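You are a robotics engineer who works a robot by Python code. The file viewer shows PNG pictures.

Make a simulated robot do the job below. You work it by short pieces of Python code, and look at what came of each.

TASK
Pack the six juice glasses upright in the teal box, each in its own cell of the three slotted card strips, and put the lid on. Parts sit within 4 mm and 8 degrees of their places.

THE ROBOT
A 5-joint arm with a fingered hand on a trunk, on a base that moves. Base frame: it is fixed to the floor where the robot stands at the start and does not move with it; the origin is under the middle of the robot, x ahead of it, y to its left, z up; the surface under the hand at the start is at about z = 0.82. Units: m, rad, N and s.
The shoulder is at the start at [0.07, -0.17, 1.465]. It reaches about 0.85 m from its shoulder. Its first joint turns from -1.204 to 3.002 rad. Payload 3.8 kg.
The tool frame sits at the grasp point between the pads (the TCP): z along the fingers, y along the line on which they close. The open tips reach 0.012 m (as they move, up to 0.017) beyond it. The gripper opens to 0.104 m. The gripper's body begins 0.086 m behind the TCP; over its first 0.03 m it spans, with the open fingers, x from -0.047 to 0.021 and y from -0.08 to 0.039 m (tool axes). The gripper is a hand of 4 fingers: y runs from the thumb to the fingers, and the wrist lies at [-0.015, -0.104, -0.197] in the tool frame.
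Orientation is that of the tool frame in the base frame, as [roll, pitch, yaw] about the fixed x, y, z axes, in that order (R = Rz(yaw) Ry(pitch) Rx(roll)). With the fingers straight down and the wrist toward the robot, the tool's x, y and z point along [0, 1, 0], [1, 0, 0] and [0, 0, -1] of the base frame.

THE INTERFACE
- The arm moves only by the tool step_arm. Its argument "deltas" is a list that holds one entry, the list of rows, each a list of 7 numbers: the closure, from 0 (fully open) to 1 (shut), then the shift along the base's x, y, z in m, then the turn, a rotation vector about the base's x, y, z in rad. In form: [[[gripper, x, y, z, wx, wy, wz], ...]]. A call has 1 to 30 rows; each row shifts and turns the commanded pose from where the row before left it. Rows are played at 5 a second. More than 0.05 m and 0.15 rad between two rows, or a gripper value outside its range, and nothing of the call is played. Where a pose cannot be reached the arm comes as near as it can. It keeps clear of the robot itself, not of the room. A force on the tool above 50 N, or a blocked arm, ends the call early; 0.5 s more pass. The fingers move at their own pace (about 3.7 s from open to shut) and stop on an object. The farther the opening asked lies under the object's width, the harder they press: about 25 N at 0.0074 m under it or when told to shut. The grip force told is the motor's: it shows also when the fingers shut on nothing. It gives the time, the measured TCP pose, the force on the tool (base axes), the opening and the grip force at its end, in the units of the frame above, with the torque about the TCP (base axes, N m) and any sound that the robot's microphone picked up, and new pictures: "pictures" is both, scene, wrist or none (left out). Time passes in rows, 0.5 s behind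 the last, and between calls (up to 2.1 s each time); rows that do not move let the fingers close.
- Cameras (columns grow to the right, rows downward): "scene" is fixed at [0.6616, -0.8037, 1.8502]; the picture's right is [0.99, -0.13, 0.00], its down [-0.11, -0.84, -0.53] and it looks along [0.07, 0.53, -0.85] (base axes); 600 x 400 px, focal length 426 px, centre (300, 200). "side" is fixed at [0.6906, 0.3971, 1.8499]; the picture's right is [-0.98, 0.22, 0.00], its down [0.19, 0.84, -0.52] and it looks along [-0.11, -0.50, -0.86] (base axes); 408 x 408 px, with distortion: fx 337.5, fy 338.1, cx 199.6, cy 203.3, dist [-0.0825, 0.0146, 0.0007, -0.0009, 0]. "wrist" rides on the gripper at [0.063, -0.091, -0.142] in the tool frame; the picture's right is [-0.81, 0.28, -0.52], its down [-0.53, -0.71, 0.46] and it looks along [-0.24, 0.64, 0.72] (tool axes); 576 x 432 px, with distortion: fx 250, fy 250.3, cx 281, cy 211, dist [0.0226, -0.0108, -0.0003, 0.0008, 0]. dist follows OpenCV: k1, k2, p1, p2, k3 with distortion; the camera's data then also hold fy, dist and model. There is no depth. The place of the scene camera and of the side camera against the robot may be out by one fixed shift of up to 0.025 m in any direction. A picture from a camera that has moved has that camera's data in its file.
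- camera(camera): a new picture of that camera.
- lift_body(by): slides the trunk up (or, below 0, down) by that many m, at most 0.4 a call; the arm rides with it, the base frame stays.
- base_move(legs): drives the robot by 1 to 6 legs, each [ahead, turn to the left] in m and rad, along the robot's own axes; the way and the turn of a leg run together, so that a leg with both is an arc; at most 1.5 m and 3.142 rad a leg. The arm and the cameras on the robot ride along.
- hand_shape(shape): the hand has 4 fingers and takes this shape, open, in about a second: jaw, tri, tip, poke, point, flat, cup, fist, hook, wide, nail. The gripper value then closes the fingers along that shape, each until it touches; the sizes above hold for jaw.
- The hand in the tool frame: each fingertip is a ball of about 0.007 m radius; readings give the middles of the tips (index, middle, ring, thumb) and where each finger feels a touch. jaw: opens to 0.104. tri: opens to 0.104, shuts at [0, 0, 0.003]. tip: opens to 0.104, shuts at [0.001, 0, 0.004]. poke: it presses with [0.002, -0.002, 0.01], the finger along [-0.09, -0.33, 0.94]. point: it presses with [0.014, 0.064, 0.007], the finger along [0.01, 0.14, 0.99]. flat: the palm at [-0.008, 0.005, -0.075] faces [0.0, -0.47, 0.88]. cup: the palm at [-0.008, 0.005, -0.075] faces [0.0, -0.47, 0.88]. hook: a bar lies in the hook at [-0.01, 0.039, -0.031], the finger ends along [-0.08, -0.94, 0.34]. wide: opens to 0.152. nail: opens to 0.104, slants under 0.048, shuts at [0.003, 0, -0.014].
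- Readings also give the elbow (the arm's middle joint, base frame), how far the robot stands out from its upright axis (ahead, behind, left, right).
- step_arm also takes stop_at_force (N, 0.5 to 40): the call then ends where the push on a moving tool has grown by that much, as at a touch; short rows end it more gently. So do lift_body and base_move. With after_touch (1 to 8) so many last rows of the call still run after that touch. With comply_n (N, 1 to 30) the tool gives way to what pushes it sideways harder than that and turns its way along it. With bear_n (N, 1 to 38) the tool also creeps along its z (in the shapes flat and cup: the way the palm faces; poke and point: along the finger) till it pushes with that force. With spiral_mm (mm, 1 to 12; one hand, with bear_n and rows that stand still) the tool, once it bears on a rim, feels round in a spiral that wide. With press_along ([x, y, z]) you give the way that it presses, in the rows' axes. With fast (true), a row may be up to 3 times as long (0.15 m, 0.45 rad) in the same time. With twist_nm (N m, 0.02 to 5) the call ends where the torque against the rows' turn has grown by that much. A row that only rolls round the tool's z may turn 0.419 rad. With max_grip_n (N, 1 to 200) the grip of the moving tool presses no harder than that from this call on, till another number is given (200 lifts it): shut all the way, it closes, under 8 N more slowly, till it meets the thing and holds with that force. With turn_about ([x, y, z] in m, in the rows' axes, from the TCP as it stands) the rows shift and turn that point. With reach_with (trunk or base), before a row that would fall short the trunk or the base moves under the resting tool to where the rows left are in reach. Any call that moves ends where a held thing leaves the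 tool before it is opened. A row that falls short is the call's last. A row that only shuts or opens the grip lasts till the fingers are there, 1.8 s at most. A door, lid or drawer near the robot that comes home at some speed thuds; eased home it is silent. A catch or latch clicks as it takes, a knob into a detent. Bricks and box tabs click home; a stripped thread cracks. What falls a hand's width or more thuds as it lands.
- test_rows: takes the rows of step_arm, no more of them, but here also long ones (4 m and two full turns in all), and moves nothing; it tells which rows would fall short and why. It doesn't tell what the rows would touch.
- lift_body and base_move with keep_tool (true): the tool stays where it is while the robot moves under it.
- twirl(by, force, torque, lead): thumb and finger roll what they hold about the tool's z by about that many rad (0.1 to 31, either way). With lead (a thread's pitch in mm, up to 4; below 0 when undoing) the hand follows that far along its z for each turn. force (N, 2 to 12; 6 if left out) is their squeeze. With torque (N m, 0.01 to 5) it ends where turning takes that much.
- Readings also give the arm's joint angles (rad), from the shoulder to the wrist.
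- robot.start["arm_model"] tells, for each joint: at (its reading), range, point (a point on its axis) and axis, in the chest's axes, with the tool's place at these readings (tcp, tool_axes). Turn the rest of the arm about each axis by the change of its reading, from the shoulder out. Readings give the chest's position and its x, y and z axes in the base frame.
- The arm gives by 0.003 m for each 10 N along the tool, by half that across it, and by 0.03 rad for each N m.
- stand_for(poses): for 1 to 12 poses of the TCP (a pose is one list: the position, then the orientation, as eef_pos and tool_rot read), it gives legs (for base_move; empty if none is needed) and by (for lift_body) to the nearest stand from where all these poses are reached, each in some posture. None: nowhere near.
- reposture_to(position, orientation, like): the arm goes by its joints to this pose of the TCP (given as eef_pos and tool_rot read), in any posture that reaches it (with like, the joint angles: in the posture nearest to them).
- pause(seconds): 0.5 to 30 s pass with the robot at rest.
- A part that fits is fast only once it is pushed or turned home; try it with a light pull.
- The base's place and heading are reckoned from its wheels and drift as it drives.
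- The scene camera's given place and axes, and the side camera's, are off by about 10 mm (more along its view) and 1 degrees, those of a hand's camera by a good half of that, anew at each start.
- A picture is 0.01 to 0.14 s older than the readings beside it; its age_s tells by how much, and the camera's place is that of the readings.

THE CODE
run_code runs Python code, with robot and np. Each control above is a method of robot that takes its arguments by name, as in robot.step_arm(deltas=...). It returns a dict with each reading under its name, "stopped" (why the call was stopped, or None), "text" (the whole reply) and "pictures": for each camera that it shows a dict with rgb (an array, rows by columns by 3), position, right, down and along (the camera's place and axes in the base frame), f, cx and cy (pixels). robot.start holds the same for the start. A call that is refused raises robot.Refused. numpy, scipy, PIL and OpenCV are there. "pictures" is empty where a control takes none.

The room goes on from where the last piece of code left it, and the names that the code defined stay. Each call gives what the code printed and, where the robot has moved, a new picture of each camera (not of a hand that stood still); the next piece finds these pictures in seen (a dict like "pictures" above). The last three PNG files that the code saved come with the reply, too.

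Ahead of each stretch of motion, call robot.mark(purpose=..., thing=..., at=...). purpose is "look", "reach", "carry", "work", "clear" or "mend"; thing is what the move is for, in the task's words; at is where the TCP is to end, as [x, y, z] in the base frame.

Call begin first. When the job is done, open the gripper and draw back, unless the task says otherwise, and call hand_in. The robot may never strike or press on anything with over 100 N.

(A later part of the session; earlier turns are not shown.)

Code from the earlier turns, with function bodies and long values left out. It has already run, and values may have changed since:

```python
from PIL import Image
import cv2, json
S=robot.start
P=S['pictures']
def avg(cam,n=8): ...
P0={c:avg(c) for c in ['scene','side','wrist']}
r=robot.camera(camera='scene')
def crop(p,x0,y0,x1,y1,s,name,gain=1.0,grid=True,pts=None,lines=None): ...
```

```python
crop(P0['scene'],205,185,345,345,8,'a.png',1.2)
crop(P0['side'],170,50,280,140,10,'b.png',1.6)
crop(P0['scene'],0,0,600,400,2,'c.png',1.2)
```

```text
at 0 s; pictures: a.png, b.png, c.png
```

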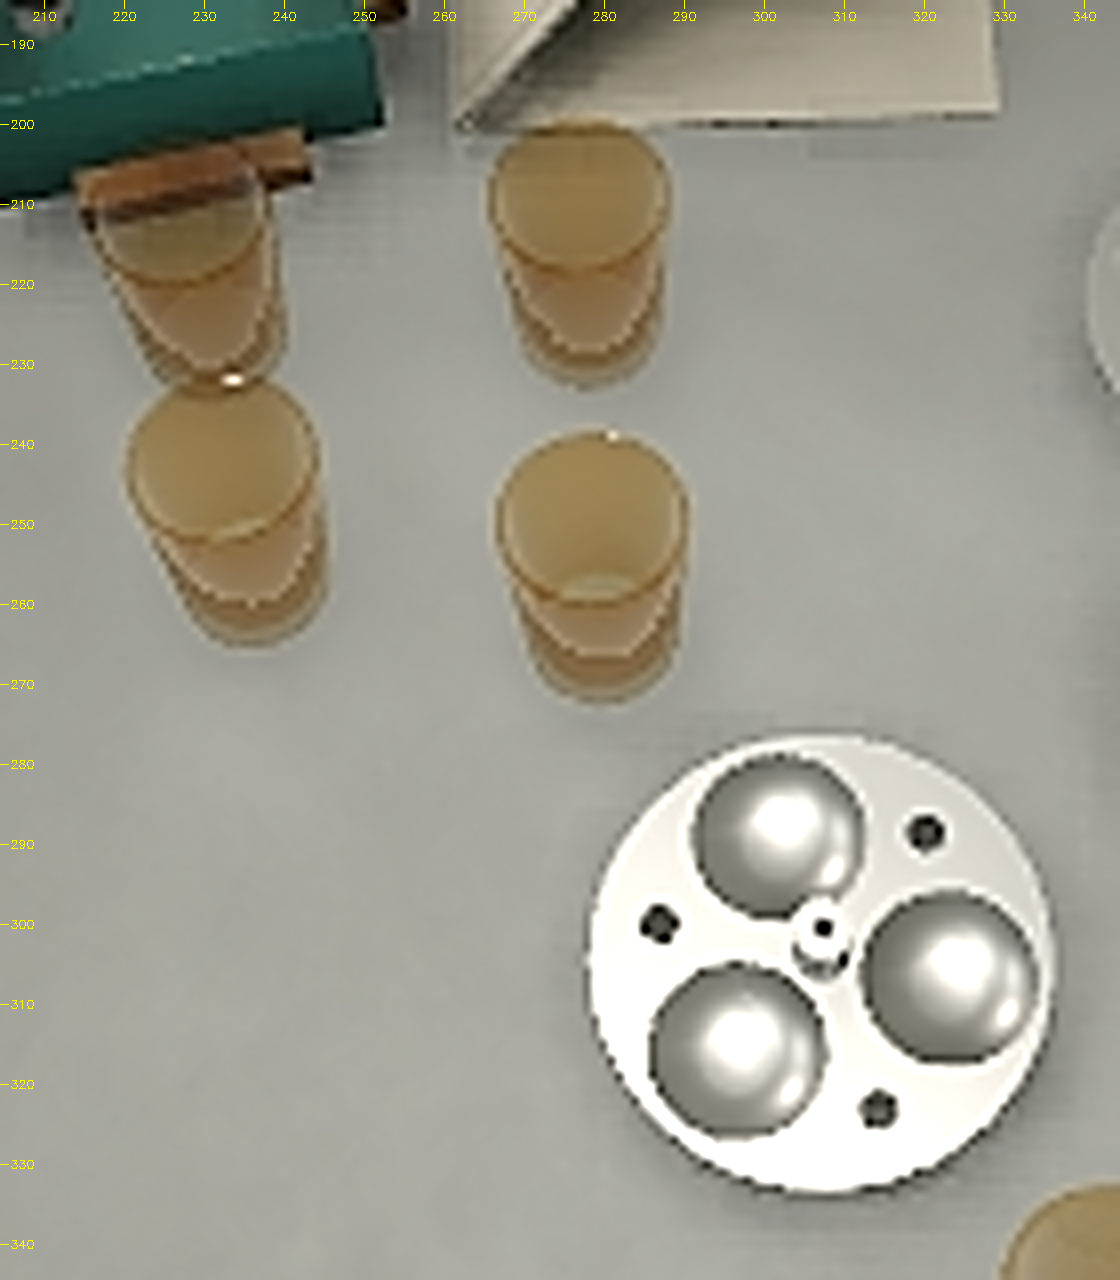

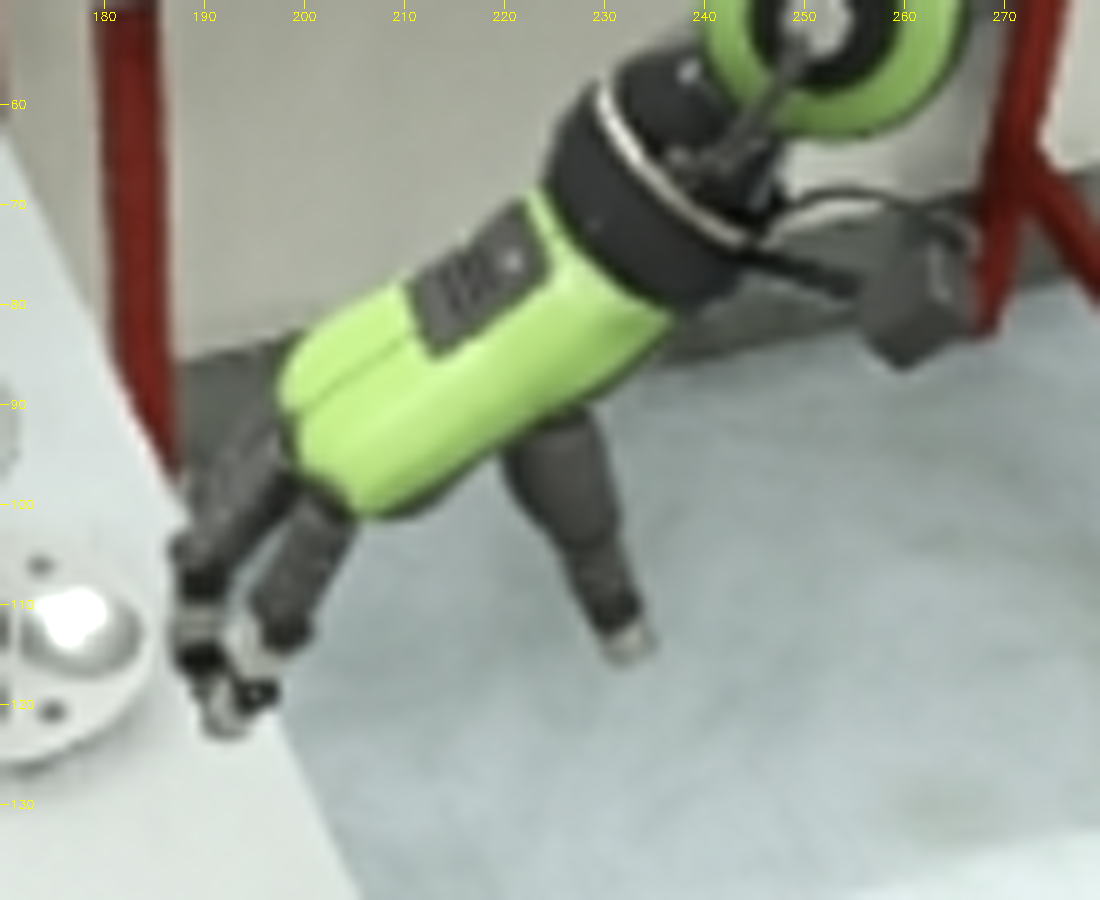

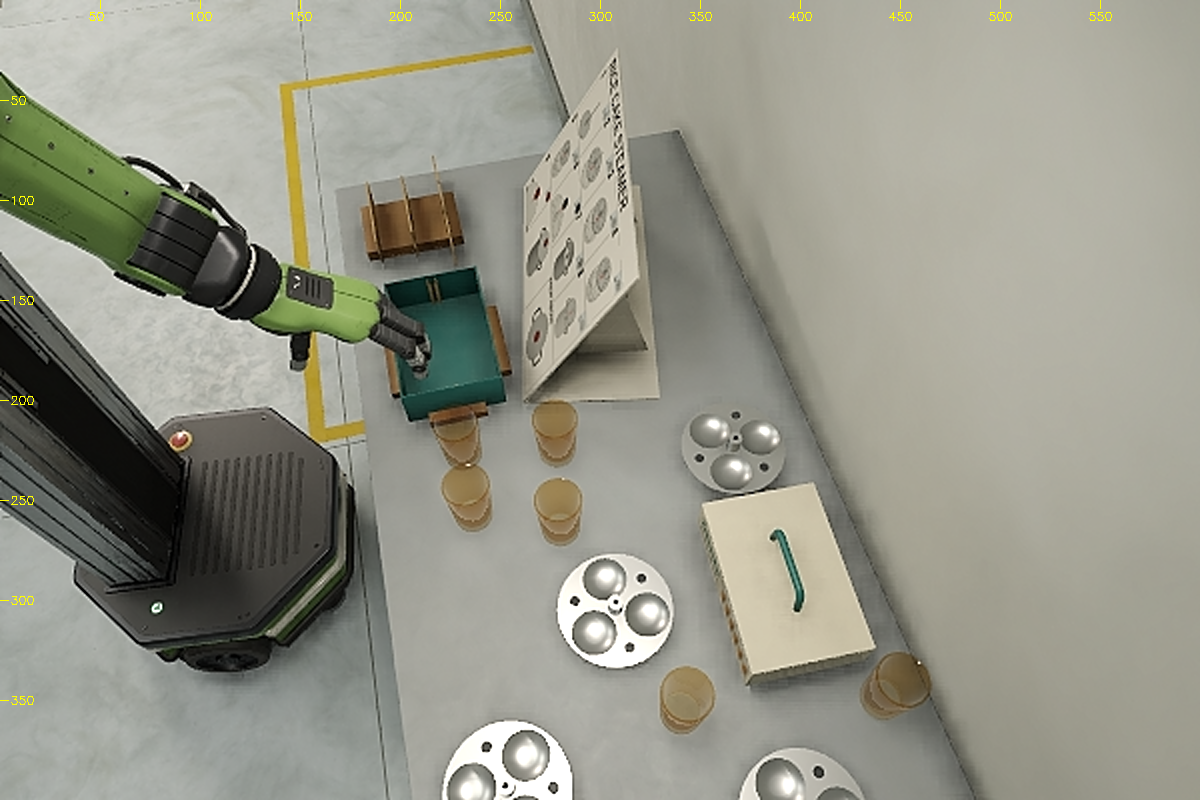

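```python
from scipy.spatial.transform import Rotation as Rot
from scipy.optimize import least_squares
np.set_printoptions(precision=4,suppress=True,linewidth=160)
def camR(p):
    M=np.stack([p['right'],p['down'],p['along']],1); U,_,Vt=np.linalg.svd(M); return U@Vt
class Cam:
    def __init__(s,p,d=np.zeros(6)):
        R=camR(p); s.R=R@Rot.from_rotvec(d[3:]).as_matrix(); s.t=np.array(p['position'])+R@d[:3]
        s.K=np.array([[p['f'],0,p['cx']],[0,p.get('fy',p['f']),p['cy']],[0,0,1]]); s.dist=np.array(p.get('dist',np.zeros(5)),float)
    def proj(s,X):
        X=np.asarray(X,float); c=(X-s.t)@s.R; x=c[...,0]/c[...,2]; y=c[...,1]/c[...,2]
        k1,k2,p1,p2,k3=s.dist; r2=x*x+y*y; g=1+k1*r2+k2*r2**2+k3*r2**3
        xd=x*g+2*p1*x*y+p2*(r2+2*x*x); yd=y*g+p1*(r2+2*y*y)+2*p2*x*y
        return np.stack([s.K[0,0]*xd+s.K[0,2],s.K[1,1]*yd+s.K[1,2]],-1)
    def ray(s,uv):
        n=cv2.undistortPointsIter(np.array(uv,float).reshape(-1,1,2),s.K,s.dist,None,None,(3,50,1e-9)).reshape(2)
        d=s.R@np.array([n[0],n[1],1]); return d/np.linalg.norm(d)
    def onz(s,uv,z):
        d=s.ray(uv); return s.t+d*(z-s.t[2])/d[2]
VIEWS={'scene':P0['scene'],'side':P0['side'],'w0':P0['wrist']}
OBS={
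'bt_mp':{'scene':(191.8,141.7),'side':(242.8,252.1)},
'bt_pp':{'scene':(237.6,132.6),'side':(201.6,265.3),'w0':(0.4,141.8)},
'bt_mm':{'scene':(200.4,197.9),'side':(220.1,199.6),'w0':(96.4,285.8)},
'bt_pm':{'scene':(250.7,187.4),'side':(181.4,211.1),'w0':(147.8,209.1)},
'bb_mm':{'scene':(204.3,210.3),'w0':(95.9,296.1)},
'rk_mp':{'scene':(179.8,103.3),'side':(274.8,316.8)},
'rk_pp':{'scene':(226.2,95.3),'side':(227.1,333.9)},
'rk_pm':{'scene':(231.2,117.1),'side':(215.1,301.1)},
'rk_mm':{'scene':(183.1,126.1),'side':(261.2,285.6)},
'sL_p':{'scene':(216.2,77.3),'side':(241.1,346.1)},
'sM_p':{'scene':(200.3,87.6),'side':(254.9,326.1)},
'sN_p':{'scene':(183.1,90.6),'side':(273.2,319.6)},
'lid_mp':{'scene':(350.6,251.8),'side':(107.0,172.1)},
'lid_pp':{'scene':(406.3,240.8),'side':(66.1,181.7),'w0':(297.9,154.5)},
'lid_pm':{'scene':(437.6,322.9),'side':(62.0,138.1)},
'lid_mm':{'scene':(375.6,336.8),'side':(99.4,130.4)},
'p1a':{'scene':(367.6,207.1),'side':(89.1,217.0),'w0':(243.4,148.1)},
'p1b':{'scene':(349.4,228.6),'side':(106.0,199.3),'w0':(253.8,175.6)},
'p1c':{'scene':(381.6,233.1),'side':(82.4,197.6),'w0':(271.6,162.4)},
'p1t':{'scene':(367.4,218.4),'side':(90.7,200.9),'w0':(260.9,156.4)},
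'p2a':{'scene':(320.3,288.6),'side':(130.4,160.4),'w0':(291.6,238.3)},
'p2b':{'scene':(286.9,299.9),'side':(152.0,153.3)},
'p2c':{'scene':(314.3,323.2),'side':(135.3,143.1)},
'p2t':{'scene':(307.4,300.4),'side':(138.3,148.1)},
'dot':{'scene':(267.9,167.9),'side':(169.6,235.3),'w0':(126.3,167.8)},
'pb':{'scene':(329.4,198.7),'w0':(210.9,160.9)},
}
def RR(r): return Rot.from_euler('xyz',r['tool_rot']).as_matrix()
R0=np.array([[0,1,0],[1,0,0],[0,0,-1.]])
p0=np.array(S['eef_pos']); ft=np.array(S['fingertips'])
print(S['tool_rot'],S['eef_pos'],S['joint angles'])
KNOWN=[('side',p0+R0@ft[3],(232.4,113.8),1.0),('side',p0+R0@ft[0],(192.2,121.4),1.0)]
def tri(cams,o):
    A=np.zeros((3,3));b=np.zeros(3)
    for k,uv in o.items():
        d=cams[k].ray(uv);M=np.eye(3)-np.outer(d,d);A+=M;b+=M@cams[k].t
    return np.linalg.solve(A,b)
def mk(x):
    return {k:Cam(p,x[0:6] if k=='scene' else x[6:12] if k=='side' else x[12:18]) for k,p in VIEWS.items()}
def BA(verbose=True):
    names=list(OBS); c0=mk(np.zeros(18))
    X0=np.array([tri(c0,OBS[n]) for n in names])
    def res(x):
        c=mk(x); X=dict(zip(names,x[18:].reshape(-1,3))); r=[]
        for n in names:
            for k,uv in OBS[n].items(): r+=list((c[k].proj(X[n])-uv)/0.5)
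        for k,Xk,uv,sg in KNOWN: r+=list((c[k].proj(Xk)-uv)/sg)
        r+=list(x[0:3]/0.015)+list(x[3:6]/0.015)+list(x[6:9]/0.015)+list(x[9:12]/0.015)+list(x[12:15]/0.004)+list(x[15:18]/0.008)
        for g in (['bt_mp','bt_pp','bt_mm','bt_pm'],['lid_mp','lid_pp','lid_pm','lid_mm'],['p1a','p1b','p1c','p2a','p2b','p2c'],['rk_mp','rk_pp','rk_pm','rk_mm']):
            z=np.array([X[n][2] for n in g]); r+=list((z-z.mean())/0.0005)
        return np.array(r)
    s=least_squares(res,np.r_[np.zeros(18),X0.ravel()])
    X=dict(zip(names,s.x[18:].reshape(-1,3)));c=mk(s.x)
    if verbose:
        print(s.cost,s.x[:18].reshape(3,6))
        for n in names: print(n,X[n],[ (k,np.round(c[k].proj(X[n])-uv,1).tolist()) for k,uv in OBS[n].items()])
    return s.x[:18],c,X
dx,C,X=BA()
print(C['w0'].proj(p0+ft@R0.T))
for d in ([0,0,-0.28],[0,0.3,-0.2],[0,0.58,-0.27],[-0.1,0.58,-0.27],[0.5,-0.3,-0.25]):
    print(d,robot.test_rows(deltas=[[[0]+d+[0,0,0]]])['text'])
```

```text
[-3.14, 0.0, 1.57] [0.5159, -0.3038, 1.1481] [-0.925, 2.499, 0.0, 1.995, 0.0, -0.422, 2.499]
12.224808336292302 [[ 0.0198  0.0174  0.0022  0.0005  0.0115  0.001 ]
 [-0.0147 -0.0019  0.0055  0.0028 -0.0002 -0.0104]
 [ 0.003  -0.0032  0.002   0.0003  0.0065 -0.0057]]
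bt_mp [0.482  0.0163 0.8776] [('scene', [-0.1, -0.2]), ('side', [-0.1, -0.1])]
bt_pp [0.6154 0.0337 0.8777] [('scene', [-0.2, 0.0]), ('side', [0.3, 0.4]), ('w0', [0.2, -0.0])]
bt_mm [ 0.5062 -0.1832  0.8777] [('scene', [0.4, 0.2]), ('side', [-0.4, 0.1]), ('w0', [-0.2, 0.2])]
bt_pm [ 0.6393 -0.1673  0.8775] [('scene', [-0.4, 0.6]), ('side', [0.5, -0.3]), ('w0', [0.0, -0.7])]
bb_mm [ 0.5054 -0.183   0.8156] [('scene', [0.4, -0.3]), ('w0', [0.0, 0.3])]
rk_mp [0.4352 0.2188 0.8359] [('scene', [0.1, -0.1]), ('side', [0.0, -0.1])]
rk_pp [0.5849 0.2356 0.836 ] [('scene', [-0.0, 0.1]), ('side', [-0.0, 0.1])]
rk_pm [0.5967 0.1365 0.836 ] [('scene', [-0.0, 0.3]), ('side', [0.0, 0.2])]
rk_mm [0.4468 0.1193 0.8359] [('scene', [0.0, -0.2]), ('side', [-0.0, -0.2])]
sL_p [0.56   0.2807 0.8753] [('scene', [0.0, -0.0]), ('side', [0.0, -0.0])]
sM_p [0.5085 0.2381 0.8763] [('scene', [0.0, 0.0]), ('side', [0.0, -0.0])]
sN_p [0.4534 0.2322 0.8755] [('scene', [-0.2, -0.0]), ('side', [-0.2, 0.1])]
lid_mp [ 0.8737 -0.3854  0.8704] [('scene', [-0.1, -0.1]), ('side', [-0.1, -0.1])]
lid_pp [ 1.0203 -0.3736  0.8705] [('scene', [0.0, 0.0]), ('side', [-0.1, -0.0]), ('w0', [-0.1, 0.1])]
lid_pm [ 1.0361 -0.5861  0.8705] [('scene', [-0.0, 0.1]), ('side', [-0.0, 0.3])]
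lid_mm [ 0.8891 -0.5976  0.8704] [('scene', [0.1, -0.1]), ('side', [0.2, -0.3])]
p1a [ 0.9558 -0.2384  0.8276] [('scene', [-0.1, 0.0]), ('side', [-0.1, -0.1]), ('w0', [-0.1, -0.0])]
p1b [ 0.8925 -0.2985  0.8276] [('scene', [-0.0, 0.0]), ('side', [-0.0, -0.0]), ('w0', [0.0, -0.0])]
p1c [ 0.9757 -0.3235  0.8276] [('scene', [0.1, 0.2]), ('side', [0.0, -0.0]), ('w0', [-0.2, -0.1])]
p1t [ 0.9412 -0.2871  0.8521] [('scene', [0.0, 0.0]), ('side', [-0.0, -0.2]), ('w0', [-0.1, -0.0])]
p2a [ 0.7881 -0.455   0.8275] [('scene', [-0.1, -0.1]), ('side', [0.2, 0.1]), ('w0', [0.3, -0.1])]
p2b [ 0.7027 -0.4732  0.8276] [('scene', [-0.0, -0.0]), ('side', [-0.0, -0.0])]
p2c [ 0.7606 -0.5383  0.8276] [('scene', [0.0, 0.1]), ('side', [0.0, 0.1])]
p2t [ 0.7505 -0.4891  0.8519] [('scene', [0.0, -0.0]), ('side', [0.0, -0.0])]
dot [ 0.6934 -0.0941  0.8626] [('scene', [0.1, -0.3]), ('side', [0.1, 0.1]), ('w0', [0.1, 0.1])]
pb [ 0.8566 -0.1932  0.8214] [('scene', [0.1, -0.2]), ('w0', [0.0, 0.2])]
[[290.3433 200.262 ]
 [305.1584 210.7723]
 [322.3215 219.5258]
 [244.3559 353.5763]]
[0, 0, -0.28] would fall short: row 1 (row 1: the arm can't take that pose from this posture; short by 0.276 m and 0.0 rad; no clear posture reaches the last pose from here; it does with the tool turned by [-0.262, 0.0, 0.0] rad about the base axes; with reach_with the robot looks for a place from which the rows are in reach)
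fingertips at the last pose, as now bent (base frame): [[0.573, -0.298, 0.865], [0.574, -0.315, 0.864], [0.574, -0.332, 0.868], [0.456, -0.304, 0.866]]
[0, 0.3, -0.2] would fall short: row 1 (row 1: joint 2 at its end (1 is at the shoulder); short by 0.351 m and 0.017 rad; no clear posture reaches the last pose from here; with reach_with the robot looks for a place from which the rows are in reach)
fingertips at the last pose, as now bent (base frame): [[0.573, 0.002, 0.945], [0.574, -0.015, 0.944], [0.574, -0.032, 0.948], [0.456, -0.004, 0.946]]
[0, 0.58, -0.27] would fall short: row 1 (row 1: joint 2 at its end (1 is at the shoulder); short by 0.628 m and 0.017 rad; no clear posture reaches the last pose from here; with reach_with the robot looks for a place from which the rows are in reach)
fingertips at the last pose, as now bent (base frame): [[0.573, 0.282, 0.875], [0.574, 0.265, 0.874], [0.574, 0.248, 0.878], [0.456, 0.276, 0.876]]
[-0.1, 0.58, -0.27] would fall short: row 1 (row 1: joint 2 at its end (1 is at the shoulder); short by 0.636 m and 0.017 rad; no clear posture reaches the last pose from here; with reach_with the robot looks for a place from which the rows are in reach)
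fingertips at the last pose, as now bent (base frame): [[0.473, 0.282, 0.875], [0.474, 0.265, 0.874], [0.474, 0.248, 0.878], [0.356, 0.276, 0.876]]
[0.5, -0.3, -0.25] would fall short: row 1 (row 1: the arm can't take that pose from this posture; short by 0.623 m and 0.017 rad; no clear posture reaches the last pose from here; with reach_with the robot looks for a place from which the rows are in reach)
fingertips at the last pose, as now bent (base frame): [[1.073, -0.598, 0.895], [1.074, -0.615, 0.894], [1.074, -0.632, 0.898], [0.956, -0.604, 0.896]]
at 0 s; pictures: scene, wrist, side
```

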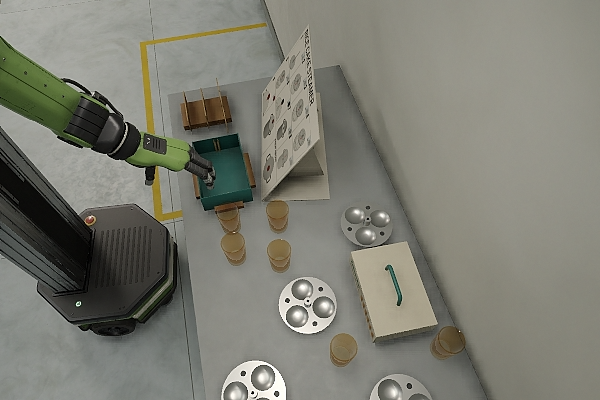

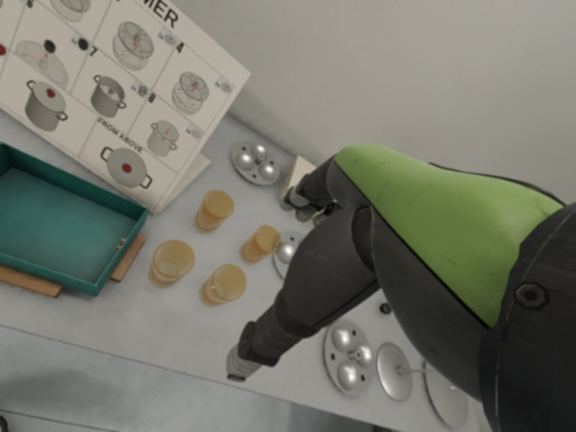

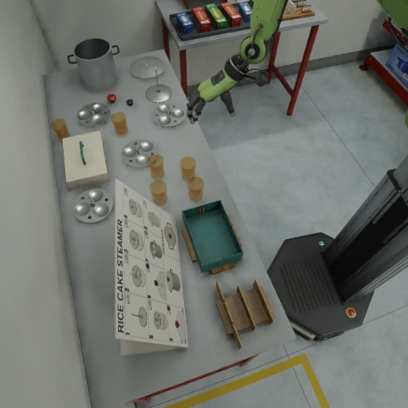

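```python
AM=S['arm_model']; JI=[0,1,3,5,6]
qat=np.array(AM['at'])[JI]; JR=np.array(AM['range'])[JI]; JP=np.array(AM['point'])[JI]; JA=np.array(AM['axis'])[JI]; JA/=np.linalg.norm(JA,axis=1)[:,None]
def rod(a,t):
    K=np.array([[0,-a[2],a[1]],[a[2],0,-a[0]],[-a[1],a[0],0]]); return np.eye(3)+np.sin(t)*K+(1-np.cos(t))*K@K
def fk(q,full=False):
    R=np.eye(3);t=np.zeros(3);pts=[];ax=[]
    for i in range(5):
        pts.append(R@JP[i]+t);ax.append(R@JA[i])
        Ri=rod(JA[i],q[i]-qat[i]); t=R@(JP[i]-Ri@JP[i])+t; R=R@Ri
    p=R@np.array(AM['tcp'])+t
    if full: return p,R@R0,np.array(pts),np.array(ax)
    return p,R@R0
print(fk(qat),fk(np.zeros(5),True))
print('j7 axis in tool',R0.T@JA[4])
for d in ([0,0,-0.01],[0,0,-0.03],[0,0,-0.05],[0,0,-0.1],[0,0,0.02],[0.02,0,0],[0.05,0,0],[-0.05,0,0],[0,-0.05,0],[0,0.02,0],[0.08,0,0.06],[0,0.05,0]):
    print(d,robot.test_rows(deltas=[[[0]+d+[0,0,0]]])['text'].split('\n')[0])
r=robot.test_rows(deltas=[[[0,0,0,-0.01,0,0,0]]*20]);print(r)
print([m for m in dir(robot) if not m.startswith('_')])
```

```text
(array([ 0.515 , -0.3041, -0.3163]), array([[ 0.,  1.,  0.],
       [ 1.,  0.,  0.],
       [ 0.,  0., -1.]])) (array([ 0.0347, -0.1546, -0.8432]), array([[ 0.0001,  0.7987, -0.6018],
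       [ 1.    , -0.0003, -0.0001],
       [-0.0003, -0.6018, -0.7987]]), array([[ 0.0699, -0.1001,  0.0001],
       [ 0.0699, -0.1693,  0.0001],
       [ 0.0996, -0.1694, -0.3394],
       [ 0.07  , -0.1695, -0.6229],
       [ 0.07  , -0.1696, -0.6778]]), array([[ 0.    , -1.    ,  0.0002],
       [-1.    ,  0.    , -0.0001],
       [-0.    , -1.    ,  0.0003],
       [-0.    , -1.    ,  0.0003],
       [ 0.    , -0.0004, -1.    ]]))
j7 axis in tool [-0.0001  0.6018  0.7986]
[0, 0, -0.01] would fall short: row 1 (row 1: the arm can't take that pose from this posture; short by 0.006 m and 0.0 rad; no clear posture reaches the last pose from here; with reach_with the robot looks for a place from which the rows are in reach)
[0, 0, -0.03] would fall short: row 1 (row 1: the arm can't take that pose from this posture; short by 0.026 m and 0.0 rad; no clear posture reaches the last pose from here; with reach_with the robot looks for a place from which the rows are in reach)
[0, 0, -0.05] would fall short: row 1 (row 1: the arm can't take that pose from this posture; short by 0.046 m and 0.0 rad; the last pose is in reach with the trunk moved by -0.05 m; with reach_with the robot looks for a place from which the rows are in reach)
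[0, 0, -0.1] would fall short: row 1 (row 1: the arm can't take that pose from this posture; short by 0.096 m and 0.0 rad; the last pose is in reach with the trunk moved by -0.1 m; with reach_with the robot looks for a place from which the rows are in reach)
[0, 0, 0.02] would fall short: row 1 (row 1: the arm can't take that pose from this posture; short by 0.017 m and 0.0 rad; no clear posture reaches the last pose from here; it does with the tool turned by [-0.192, -0.192, 0.0] rad about the base axes; with reach_with the robot looks for a place from which the rows are in reach)
[0.02, 0, 0] every row is in reach
[0.05, 0, 0] would fall short: row 1 (row 1: joint 2 at its end (1 is at the shoulder); short by 0.037 m and 0.0 rad; no clear posture reaches the last pose from here; it does with the tool turned by [-0.367, -0.367, 0.0] rad about the base axes; with reach_with the robot looks for a place from which the rows are in reach)
[-0.05, 0, 0] would fall short: row 1 (row 1: the arm can't take that pose from this posture; short by 0.038 m and 0.0 rad; no clear posture reaches the last pose from here; it does with the tool turned by [0.0, -0.524, 0.0] rad about the base axes; with reach_with the robot looks for a place from which the rows are in reach)
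[0, -0.05, 0] would fall short: row 1 (row 1: the arm can't take that pose from this posture; short by 0.021 m and 0.017 rad; no clear posture reaches the last pose from here; with reach_with the robot looks for a place from which the rows are in reach)
[0, 0.02, 0] would fall short: row 1 (row 1: joint 2 at its end (1 is at the shoulder); short by 0.004 m and 0.0 rad; no clear posture reaches the last pose from here; with reach_with the robot looks for a place from which the rows are in reach)
[0.08, 0, 0.06] would fall short: row 1 (row 1: joint 2 at its end (1 is at the shoulder); short by 0.061 m and 0.017 rad; no clear posture reaches the last pose from here; with reach_with the robot looks for a place from which the rows are in reach)
[0, 0.05, 0] would fall short: row 1 (row 1: joint 2 at its end (1 is at the shoulder); short by 0.034 m and 0.0 rad; no clear posture reaches the last pose from here; it does with the tool turned by [-0.262, 0.0, 0.0] rad about the base axes; with reach_with the robot looks for a place from which the rows are in reach)
{'stopped': None, 'text': "would fall short: row 1, 2, 3, 5, 7, 8, 9, 10, 11, 12, 13, 14, 15, 16, 17, 18, 19, 20 (row 1: the arm can't take that pose from this posture; short by 0.006 m and 0.0 rad; the last pose is in reach with the trunk moved by -0.2 m; with reach_with the robot looks for a place from which the rows are in reach)\nfingertips at the last pose, as now bent (base frame): [[0.573, -0.298, 0.945], [0.574, -0.315, 0.944], [0.574, -0.332, 0.948], [0.456, -0.304, 0.946]]", 'would fall short': "row 1, 2, 3, 5, 7, 8, 9, 10, 11, 12, 13, 14, 15, 16, 17, 18, 19, 20 (row 1: the arm can't take that pose from this posture; short by 0.006 m and 0.0 rad; the last pose is in reach with the trunk moved by -0.2 m; with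 reach_with the robot looks for a place from which the rows are in reach)", 'fingertips at the last pose, as now bent (base frame)': [[0.573, -0.298, 0.945], [0.574, -0.315, 0.944], [0.574, -0.332, 0.948], [0.456, -0.304, 0.946]], 'pictures': {}}
['Refused', 'start']
at 0 s; pictures: scene, wrist, side
```

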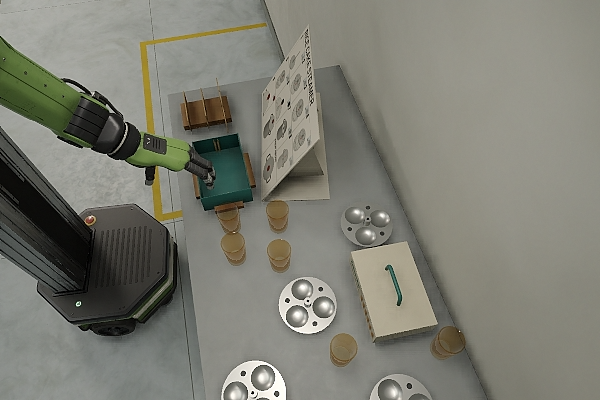

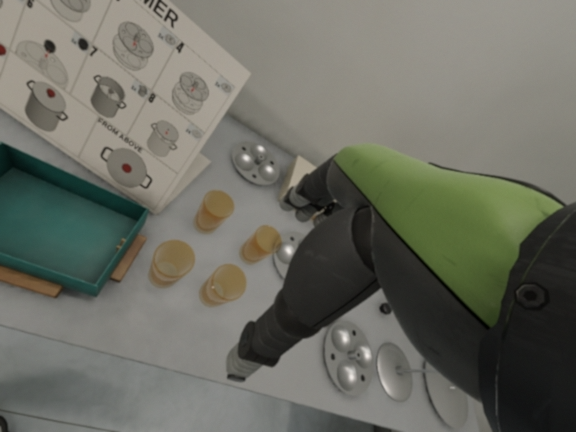

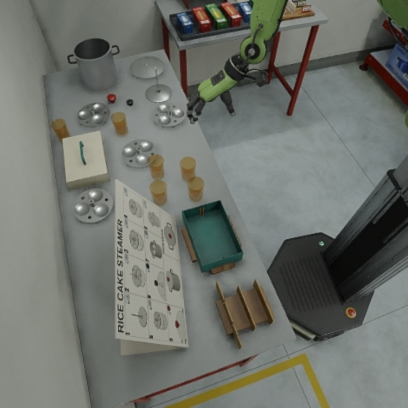

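```python
p_,R_,pts0,ax0=fk(np.zeros(5),True)
SH=np.array([0.0699,-0.1694,0.0001]); WT=R_.T@(pts0[3]-p_); AT=R_.T@ax0[4]
print('wrist in tool',WT,AT)
def Rz(a): return rod([0,0,1],a)
def Rt(psi): return Rz(psi)@R0
E0=pts0[2]-SH; F0=pts0[3]-pts0[2]; LF=np.hypot(F0[0],F0[2])
def ik_z(xy,R,zs=np.linspace(-0.75,0.1,171),lim=0.03):
    """all (z,q): tool at xy (chest frame) with rotation R; z relative to chest"""
    a=R@AT; out=[]
    W=np.c_[np.full(len(zs),xy[0]),np.full(len(zs),xy[1]),zs]+R@WT-SH
    for sn in (1,-1):
      n=np.cross(W,a)*sn; n/=np.linalg.norm(n,axis=1)[:,None]   # image of +y
      for s2 in (1,-1):
        q2=s2*np.arccos(np.clip(n[:,1],-1,1))
        # n = (sin q1 sin q2, cos q2, -cos q1 sin q2)
        q1=np.arctan2(n[:,0]*s2,-n[:,2]*s2)
        ex=np.c_[np.cos(q1),0*q1,np.sin(q1)]; ez=np.cross(ex,n)
        wx=(W*ex).sum(1)-E0[0]; wz=(W*ez).sum(1)-E0[2]
        f=np.hypot(wx,wz)-LF
        for i in np.where((f[:-1]*f[1:]<0)&(np.abs(f[:-1]-f[1:])<0.1))[0]:
            t=f[i]/(f[i]-f[i+1]); L=lambda v:v[i]*(1-t)+v[i+1]*t
            q4=np.arctan2(L(wx),-L(wz))-np.arctan2(F0[0],-F0[2])
            q6=np.arctan2(a@L(ex),-a@L(ez))-q4; q6=(q6+np.pi)%(2*np.pi)-np.pi
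            nn=L(n); q7=np.arctan2(np.cross(nn,R[:,0])@a,nn@R[:,0])
            q=np.array([L(q1),L(q2),q4,q6,q7])
            if np.all(q>JR[:,0]+lim) and np.all(q<JR[:,1]-lim): out.append((L(zs),q))
    return out
for z,q in ik_z((0.515,-0.304),R0): print(z,q,fk(q))
import matplotlib; matplotlib.use('Agg'); import matplotlib.pyplot as plt
```

```text
wrist in tool [-0.015  -0.1044 -0.1972] [-0.0001  0.6018  0.7986]
-0.3164117033821622 [-0.9251  2.5003  1.9944 -0.4238  2.5003] (array([ 0.5151, -0.3039, -0.3163]), array([[-0.    ,  1.    ,  0.0001],
       [ 1.    ,  0.    , -0.0003],
       [-0.0003,  0.0001, -1.    ]]))
Traceback (most recent call last):
  File "code7", line 30, in <module>
    import matplotlib; matplotlib.use('Agg'); import matplotlib.pyplot as plt
    ^^^^^^^^^^^^^^^^^
ModuleNotFoundError: No module named 'matplotlib'
at 0 s; pictures: none, as the robot has not moved
```

```python
ys=np.arange(0.35,-0.86,-0.05)
for psi in (-90,-60,-30,-15,-5,5,15,30,45,60,90):
    print('psi',psi); print('      '+' '.join('%6.2f'%y for y in ys))
    for x in np.arange(0.75,0.04,-0.1):
        row=[]
        for y in ys:
            s=ik_z((x,y),Rt(np.radians(psi)))
            row.append('%6s'%('/'.join('%d'%round(-z*100) for z,q in s) or '.'))
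        print('%5.2f '%x+' '.join(row))
```

```text
-0.85
 0.75      .      .      .      .      .      .      6      9      .      .      .      .      .      .      .      .      .      .      .      .      .      .      .      .      .
 0.65      .      .      .      .      .      .    -10      .     48      .      .      .      .      .      .      .      .      .      .      .      .      .      .      .      .
 0.55      .      .      .      .      .      .      .      .     58      .      .      .      .     23     26     27     26     24  20/-6      .      .      .      .      .      .
 0.45      .      .      .      .      .      .      .      .      .     30      .      .     29     32     35     37     37     37     35     31   24/0      .      .      .      .
 0.35      .      .      .      .      .      .      .      .     55      .      .      .      .     39     42     44     45     45     44     41     37     29      .      .      .
 0.25      .      .      .      .      .      .      .      .      .      .      .      .      .     46     50     51     52     51     50     48     44     37      .      .      .
 0.15      .      .      .      .      .      .      .      .      .      .      .      .      .     54     56     57     57     56     54     52     48     41  13/26      .      .
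 0.05      .      .      .      .      .      .      .      .      .      .      .      .      .      .      .     60     60     58     56     53     49     41      .      .      .
psi 30
        0.35   0.30   0.25   0.20   0.15   0.10   0.05   0.00  -0.05  -0.10  -0.15  -0.20  -0.25  -0.30  -0.35  -0.40  -0.45  -0.50  -0.55  -0.60  -0.65  -0.70  -0.75  -0.80  -0.85
 0.75      .      .      .      .      .      .      .      .      .      .      .      .      .      .      .      .      .      .      .      .      .      .      .      .      .
 0.65      .      .      .      .      .      .  44/10      .      .      .      .      .      .      .      .      .      .      .      .      .      .      .      .      .      .
 0.55      .      .      .      .      .      .     57     40      .      .      .      .      .     17     20     22     21  17/-5      .      .      .      .      .      .      .
 0.45      .      .      .      .      .      .     61     48      .      .      .      .     27     32     34     36     36     35     32  26/-4      .      .      .      .      .
 0.35      .      .      .      .      .      .      .      .      .      .      .      .     35     40     42     44     44     44     42     38     33      .      .      .      .
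 0.25      .      .      .      .      .      .      .      .      .      .      .      .     42     46     49     50     50     50     48     45     40     32      .      .      .
 0.15      .      .      .      .      .      .      .      .      .      .      .      .      .      .      .      .      .     53     52     49     44     36      .      .      .
 0.05      .      .      .      .      .      .      .      .      .      .      .      .      .      .      .      .      .      .      .      .     45     35      .      .      .
psi 45
        0.35   0.30   0.25   0.20   0.15   0.10   0.05   0.00  -0.05  -0.10  -0.15  -0.20  -0.25  -0.30  -0.35  -0.40  -0.45  -0.50  -0.55  -0.60  -0.65  -0.70  -0.75  -0.80  -0.85
 0.75      .      .      .      .      .      .      .      .      .      .      .      .      .      .      .      .      .      .      .      .      .      .      .      .      .
 0.65      .      .      .      .      .      .      .      .      .      .      .      .      .      .      .      .      .      .      .      .      .      .      .      .      .
 0.55      .      .      .      .      .      .      .      .      .      .      .      .      .      .    8/4   12/0      .      .      .      .      .      .      .      .      .
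 0.45      .      .      .      .      .      .      .      .      .      .      .     14     26     30     33     34     34     32  28/-7   17/6      .      .      .      .      .
 0.35      .      .      .      .      .      .      .      .      .      .      .     30     36     40     42     43     43     42     39     35   27/4      .      .      .      .
 0.25      .      .      .      .      .      .      .      .      .      .      .      .     42     46     48     49     49     48     46     42     36      .      .      .      .
 0.15      .      .      .      .      .      .      .      .      .      .      .      .      .      .      .      .      .      .      .      .      .     30      .      .      .
 0.05      .      .      .      .      .      .      .      .      .      .      .      .      .      .      .      .      .      .      .      .      .      .      .      .      .
psi 60
        0.35   0.30   0.25   0.20   0.15   0.10   0.05   0.00  -0.05  -0.10  -0.15  -0.20  -0.25  -0.30  -0.35  -0.40  -0.45  -0.50  -0.55  -0.60  -0.65  -0.70  -0.75  -0.80  -0.85
 0.75      .      .      .      .      .      .      .      .      .      .      .      .      .      .      .      .      .      .      .      .      .      .      .      .      .
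 0.65      .      .      .      .      .      .      .      .      .      .      .      .      .      .      .      .      .      .      .      .      .      .      .      .      .
 0.55      .      .      .      .      .      .      .      .      .      .      .      .      .      .      .      .      .      .      .      .      .      .      .      .      .
 0.45      .      .      .      .      .      .      .      .      .      .      .      .     23     28     31     32     31  28/-9   22/0      .      .      .      .      .      .
 0.35      .      .      .      .      .      .      .      .      .      .      .     31     36     39     41     42     42     40     37     31      .      .      .      .      .
 0.25      .      .      .      .      .      .      .      .      .      .      .      .     42      .      .      .      .      .      .      .      .      .      .      .      .
 0.15      .      .      .      .      .      .      .      .      .      .      .      .      .      .      .      .      .      .      .      .      .      .      .      .      .
 0.05      .      .      .      .      .      .      .      .      .      .      .     -8      .      .      .      .      .      .      .      .      .      .      .      .      .
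psi 90
        0.35   0.30   0.25   0.20   0.15   0.10   0.05   0.00  -0.05  -0.10  -0.15  -0.20  -0.25  -0.30  -0.35  -0.40  -0.45  -0.50  -0.55  -0.60  -0.65  -0.70  -0.75  -0.80  -0.85
 0.75      .      .      .      .      .      .      .      .      .      .      .      .      .      .      .      .      .      .      .      .      .      .      .      .      .
 0.65      .      .      .      .      .      .      .      .      .      .      .      .      .      .      .      .      .      .      .      .      .      .      .      .      .
 0.55      .      .      .      .      .      .      .      .      .      .      .      .      .      .      .      .      .      .      .      .      .      .      .      .      .
 0.45      .      .      .      .      .      .      .      .      .      .      .      .      .   21/3  26/-4  27/-6  26/-5     21      .      .      .      .      .      .      .
 0.35      .      .      .      .      .      .      .      .      .      .      .   27/3  35/-7     38     40      .      .      .      .      .      .      .      .      .      .
 0.25      .      .      .      .      .      .      .      .      .      .      3  38/-7      .      .      .      .      .      .      .      .      .      .      .      .      .
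 0.15      .      .      .      .      .      .      .      .      .      .      .     -8      .      .      .      .      .      .      .      .      .      .      .      .      .
 0.05      .      .      .      .      .      .      .      .      .      .      .      .     -8      .      .      .      .      .      .      .      .      .      .      .      .
at 0 s; pictures: none, as the robot has not moved
```

```python
GO={'g1':{'scene':(227.3,211.2),'side':(195.0,182.8),'w0':(173.9,258.3)},
'g2':{'scene':(276.8,209.0),'side':(157.6,186.3),'w0':(218.7,203.3)},
'g3':{'scene':(232.2,241.8),'side':(187.4,162.3),'w0':(228.9,282.2)},
'g4':{'scene':(278.5,249.2),'side':(155.4,159.8),'w0':(268.3,238.8)},
'g5':{'scene':(343.4,346.7),'side':(117.8,116.6)},
'g6':{'scene':(451.6,339.7),'side':(58.0,123.4)}}
for g,o in GO.items():
    Xg=tri(C,o); print(g,Xg,[np.round(C[k].proj(Xg)-uv,1) for k,uv in o.items()])
print('rim dia',np.linalg.norm(C['scene'].onz((266.2,249),0.905)-C['scene'].onz((290.8,249),0.905)))
print('base dia',np.linalg.norm(C['scene'].onz((269.9,263),0.82)-C['scene'].onz((289.6,263),0.82)))
print('table',[C['scene'].onz(uv,0.818) for uv in [(167.5,94),(205.5,399),(339,65),(487,399)]])
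print('table',[C['side'].onz(uv,0.818) for uv in [(296,338),(163,50),(43,74)]])
print('poster top',tri(C,{'scene':(319.5,138),'side':(115.2,178.2)}),tri(C,{'scene':(308.5,24.5),'side':(116,337.5)}))
print('poster bot',C['scene'].onz((261,201),0.818),C['side'].onz((188,346.5),0.818))
print('handle',tri(C,{'scene':(388.5,265.5),'side':(82.8,160.5)}),tri(C,{'scene':(400,298),'side':(80.2,141.5)}))
for n,uv in [('L-',(216.7,280.7)),('L+',(241.1,346.1)),('M-',(238.3,285.2)),('M+',(254.9,326.1)),('N-',(255.3,278.9)),('N+',(273.2,319.6))]: print(n,C['side'].onz(uv,0.876))
crop(P0['side'],100,150,408,408,4,'a.png',1.5)
crop(P0['side'],100,0,408,160,4,'b.png',1.5)
crop(P0['scene'],0,100,220,400,4,'c.png',1.8)
```

```text
g1 [ 0.5773 -0.2481  0.9045] [array([-0.1, -0.4]), array([0.2, 0.4]), array([1.6, 0.3])]
g2 [ 0.7033 -0.2593  0.9068] [array([ 0.1, -0.3]), array([0.2, 0.2]), array([0.7, 0.3])]
g3 [ 0.5854 -0.3385  0.906 ] [array([-0.1,  0. ]), array([0.3, 0.3]), array([ 1. , -0.5])]
g4 [ 0.695  -0.3728  0.907 ] [array([-0.2, -0. ]), array([0. , 0.2]), array([ 0.5, -0. ])]
g5 [ 0.8084 -0.6176  0.9066] [array([ 0.1, -0. ]), array([ 0., -0.])]
g6 [ 1.041  -0.6335  0.9064] [array([-0.4,  0.1]), array([-0.2, -0. ])]
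rim dia 0.05937091165795054
base dia 0.050895631983365774
table [array([0.3893, 0.2851, 0.818 ]), array([ 0.5008, -0.6684,  0.818 ]), array([0.9849, 0.3562, 0.818 ]), array([ 1.1129, -0.7492,  0.818 ])]
table [array([0.3886, 0.2884, 0.818 ]), array([ 0.5587, -1.1379,  0.818 ]), array([ 1.151 , -1.0833,  0.818 ])]
poster top [ 0.8155 -0.1892  1.0841] [0.8508 0.2309 1.0809]
poster bot [ 0.6637 -0.1749  0.818 ] [0.7009 0.2429 0.818 ]
handle [ 0.9535 -0.4412  0.8893] [ 0.9579 -0.5265  0.8989]
L- [0.5822 0.088  0.876 ]
L+ [0.5602 0.2808 0.876 ]
M- [0.5231 0.1148 0.876 ]
M+ [0.5085 0.238  0.876 ]
N- [0.4684 0.1071 0.876 ]
N+ [0.4529 0.2323 0.876 ]
at 0 s; pictures: a.png, b.png, c.png
```

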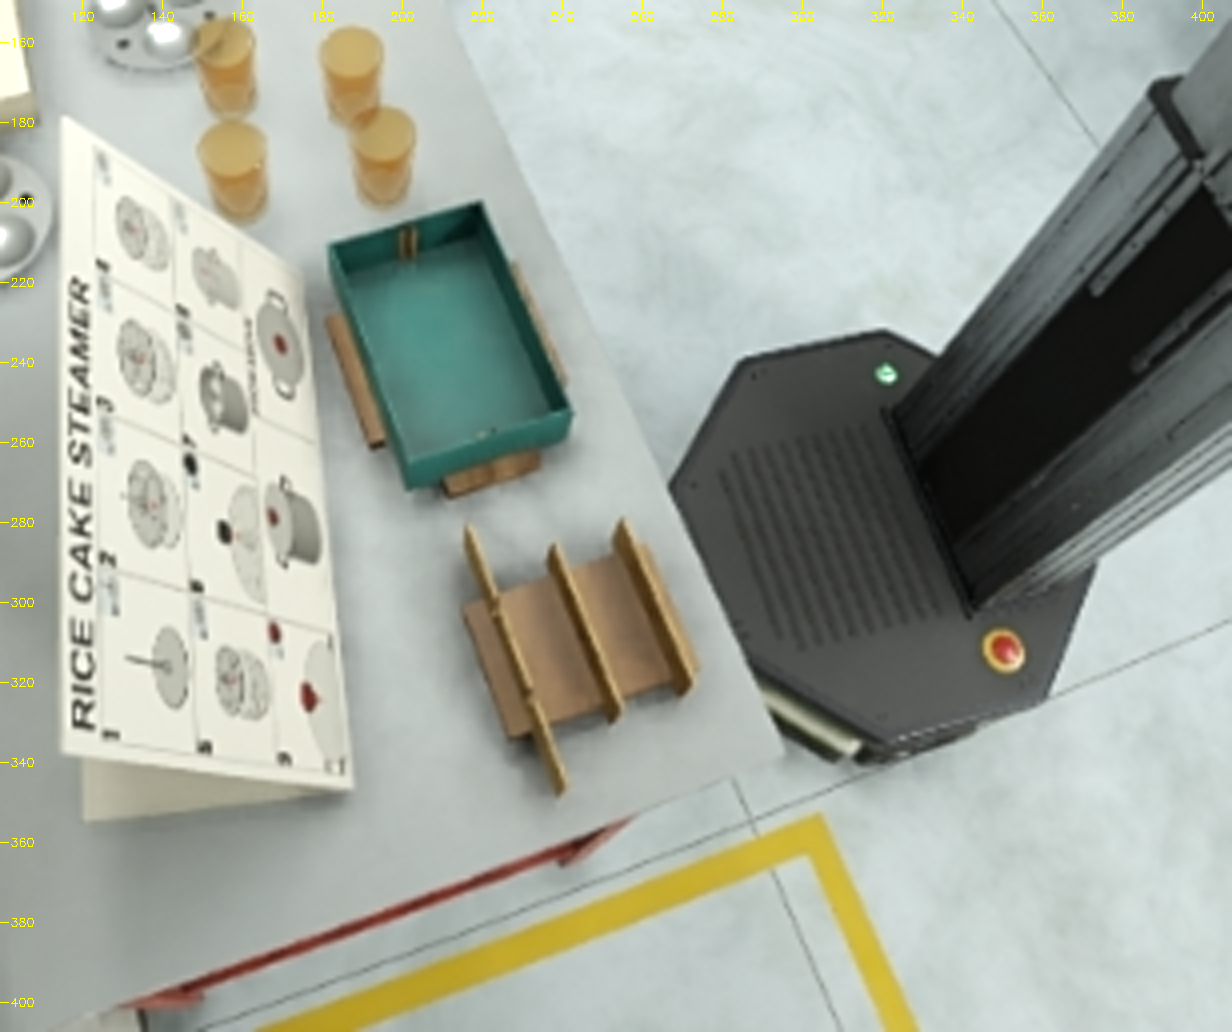

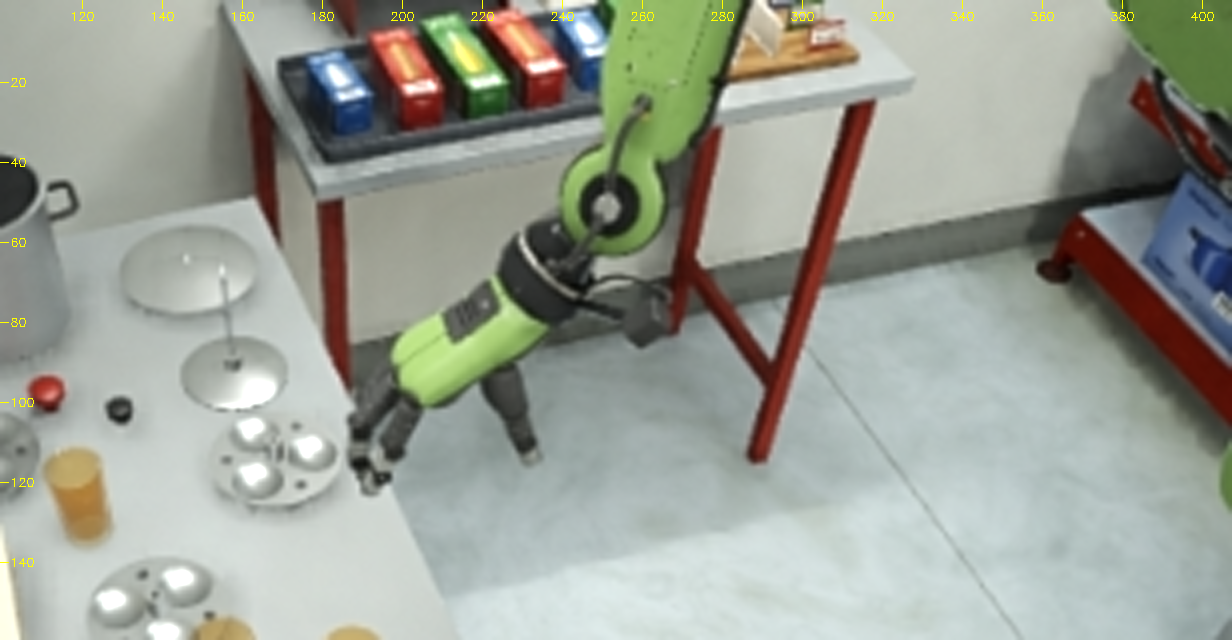

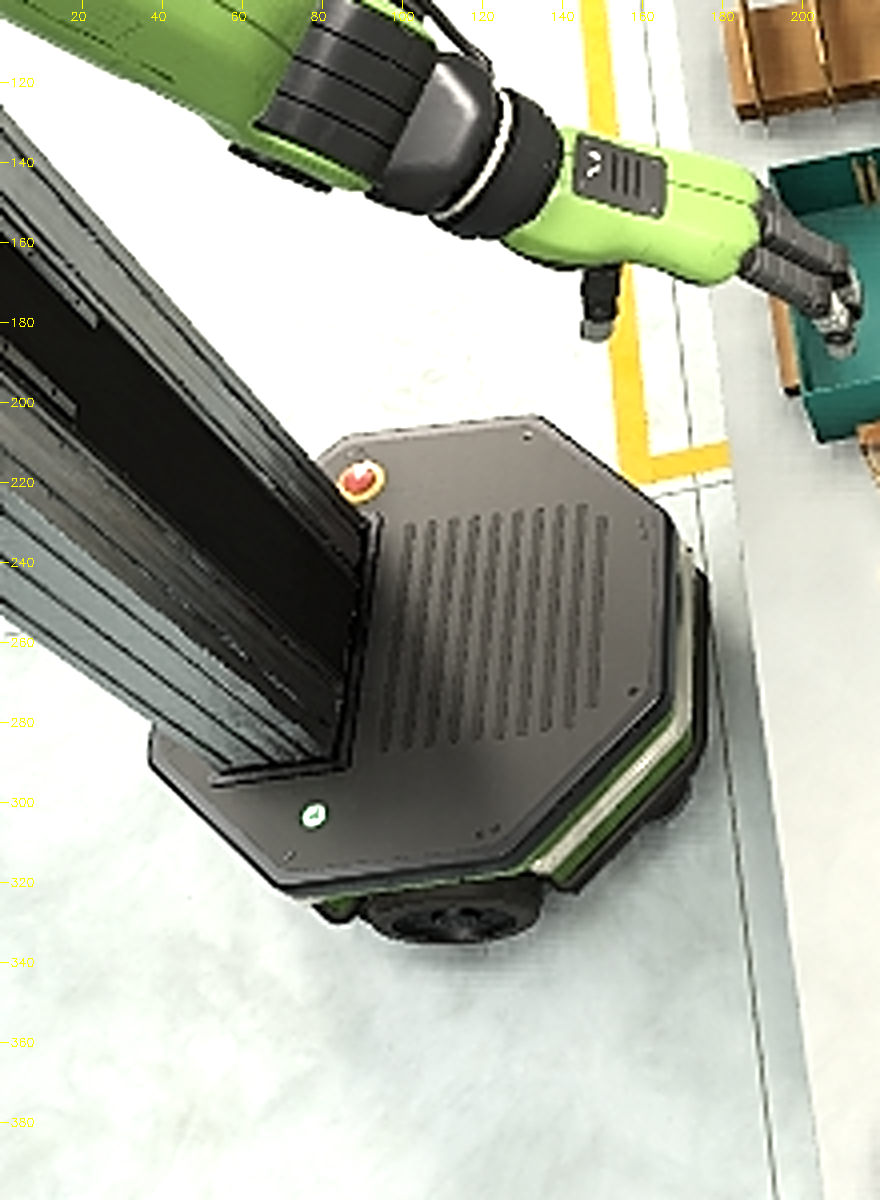

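```python
tiles=[]
xs=np.arange(0.8,-0.21,-0.04); ys=np.arange(0.2,-0.93,-0.04)
for psi in (-105,-90,-75,-60,-45,-30,-15,0,15):
    im=np.full((len(xs)*18+20,len(ys)*18+30,3),255,np.uint8)
    for i,x in enumerate(xs):
        cv2.putText(im,'%d'%round(x*100),(0,20+i*18+13),0,0.35,(0,0,255),1)
        for j,y in enumerate(ys):
            s=[t for t in ik_z((x,y),Rt(np.radians(psi))) if -0.55<t[0]<-0.1]
            if s:
                z,q=min(s,key=lambda t:t[0]); col=(180,255,180) if q[1]>0.2 else (255,200,160)
                cv2.rectangle(im,(30+j*18,20+i*18),(30+j*18+17,20+i*18+17),col,-1)
                cv2.putText(im,'%d'%round(-z*100),(30+j*18+1,20+i*18+13),0,0.35,(0,0,0),1)
    for j,y in list(enumerate(ys))[::2]: cv2.putText(im,'%d'%round(y*100),(26+j*18,14),0,0.35,(0,0,255),1)
    cv2.putText(im,'psi %d'%psi,(40,470),0,0.7,(255,0,0),2)
    tiles.append(im)
Image.fromarray(np.vstack([np.hstack(tiles[i:i+3]) for i in (0,3,6)])).save('a.png')
```

```text
at 0 s; pictures: a.png
```

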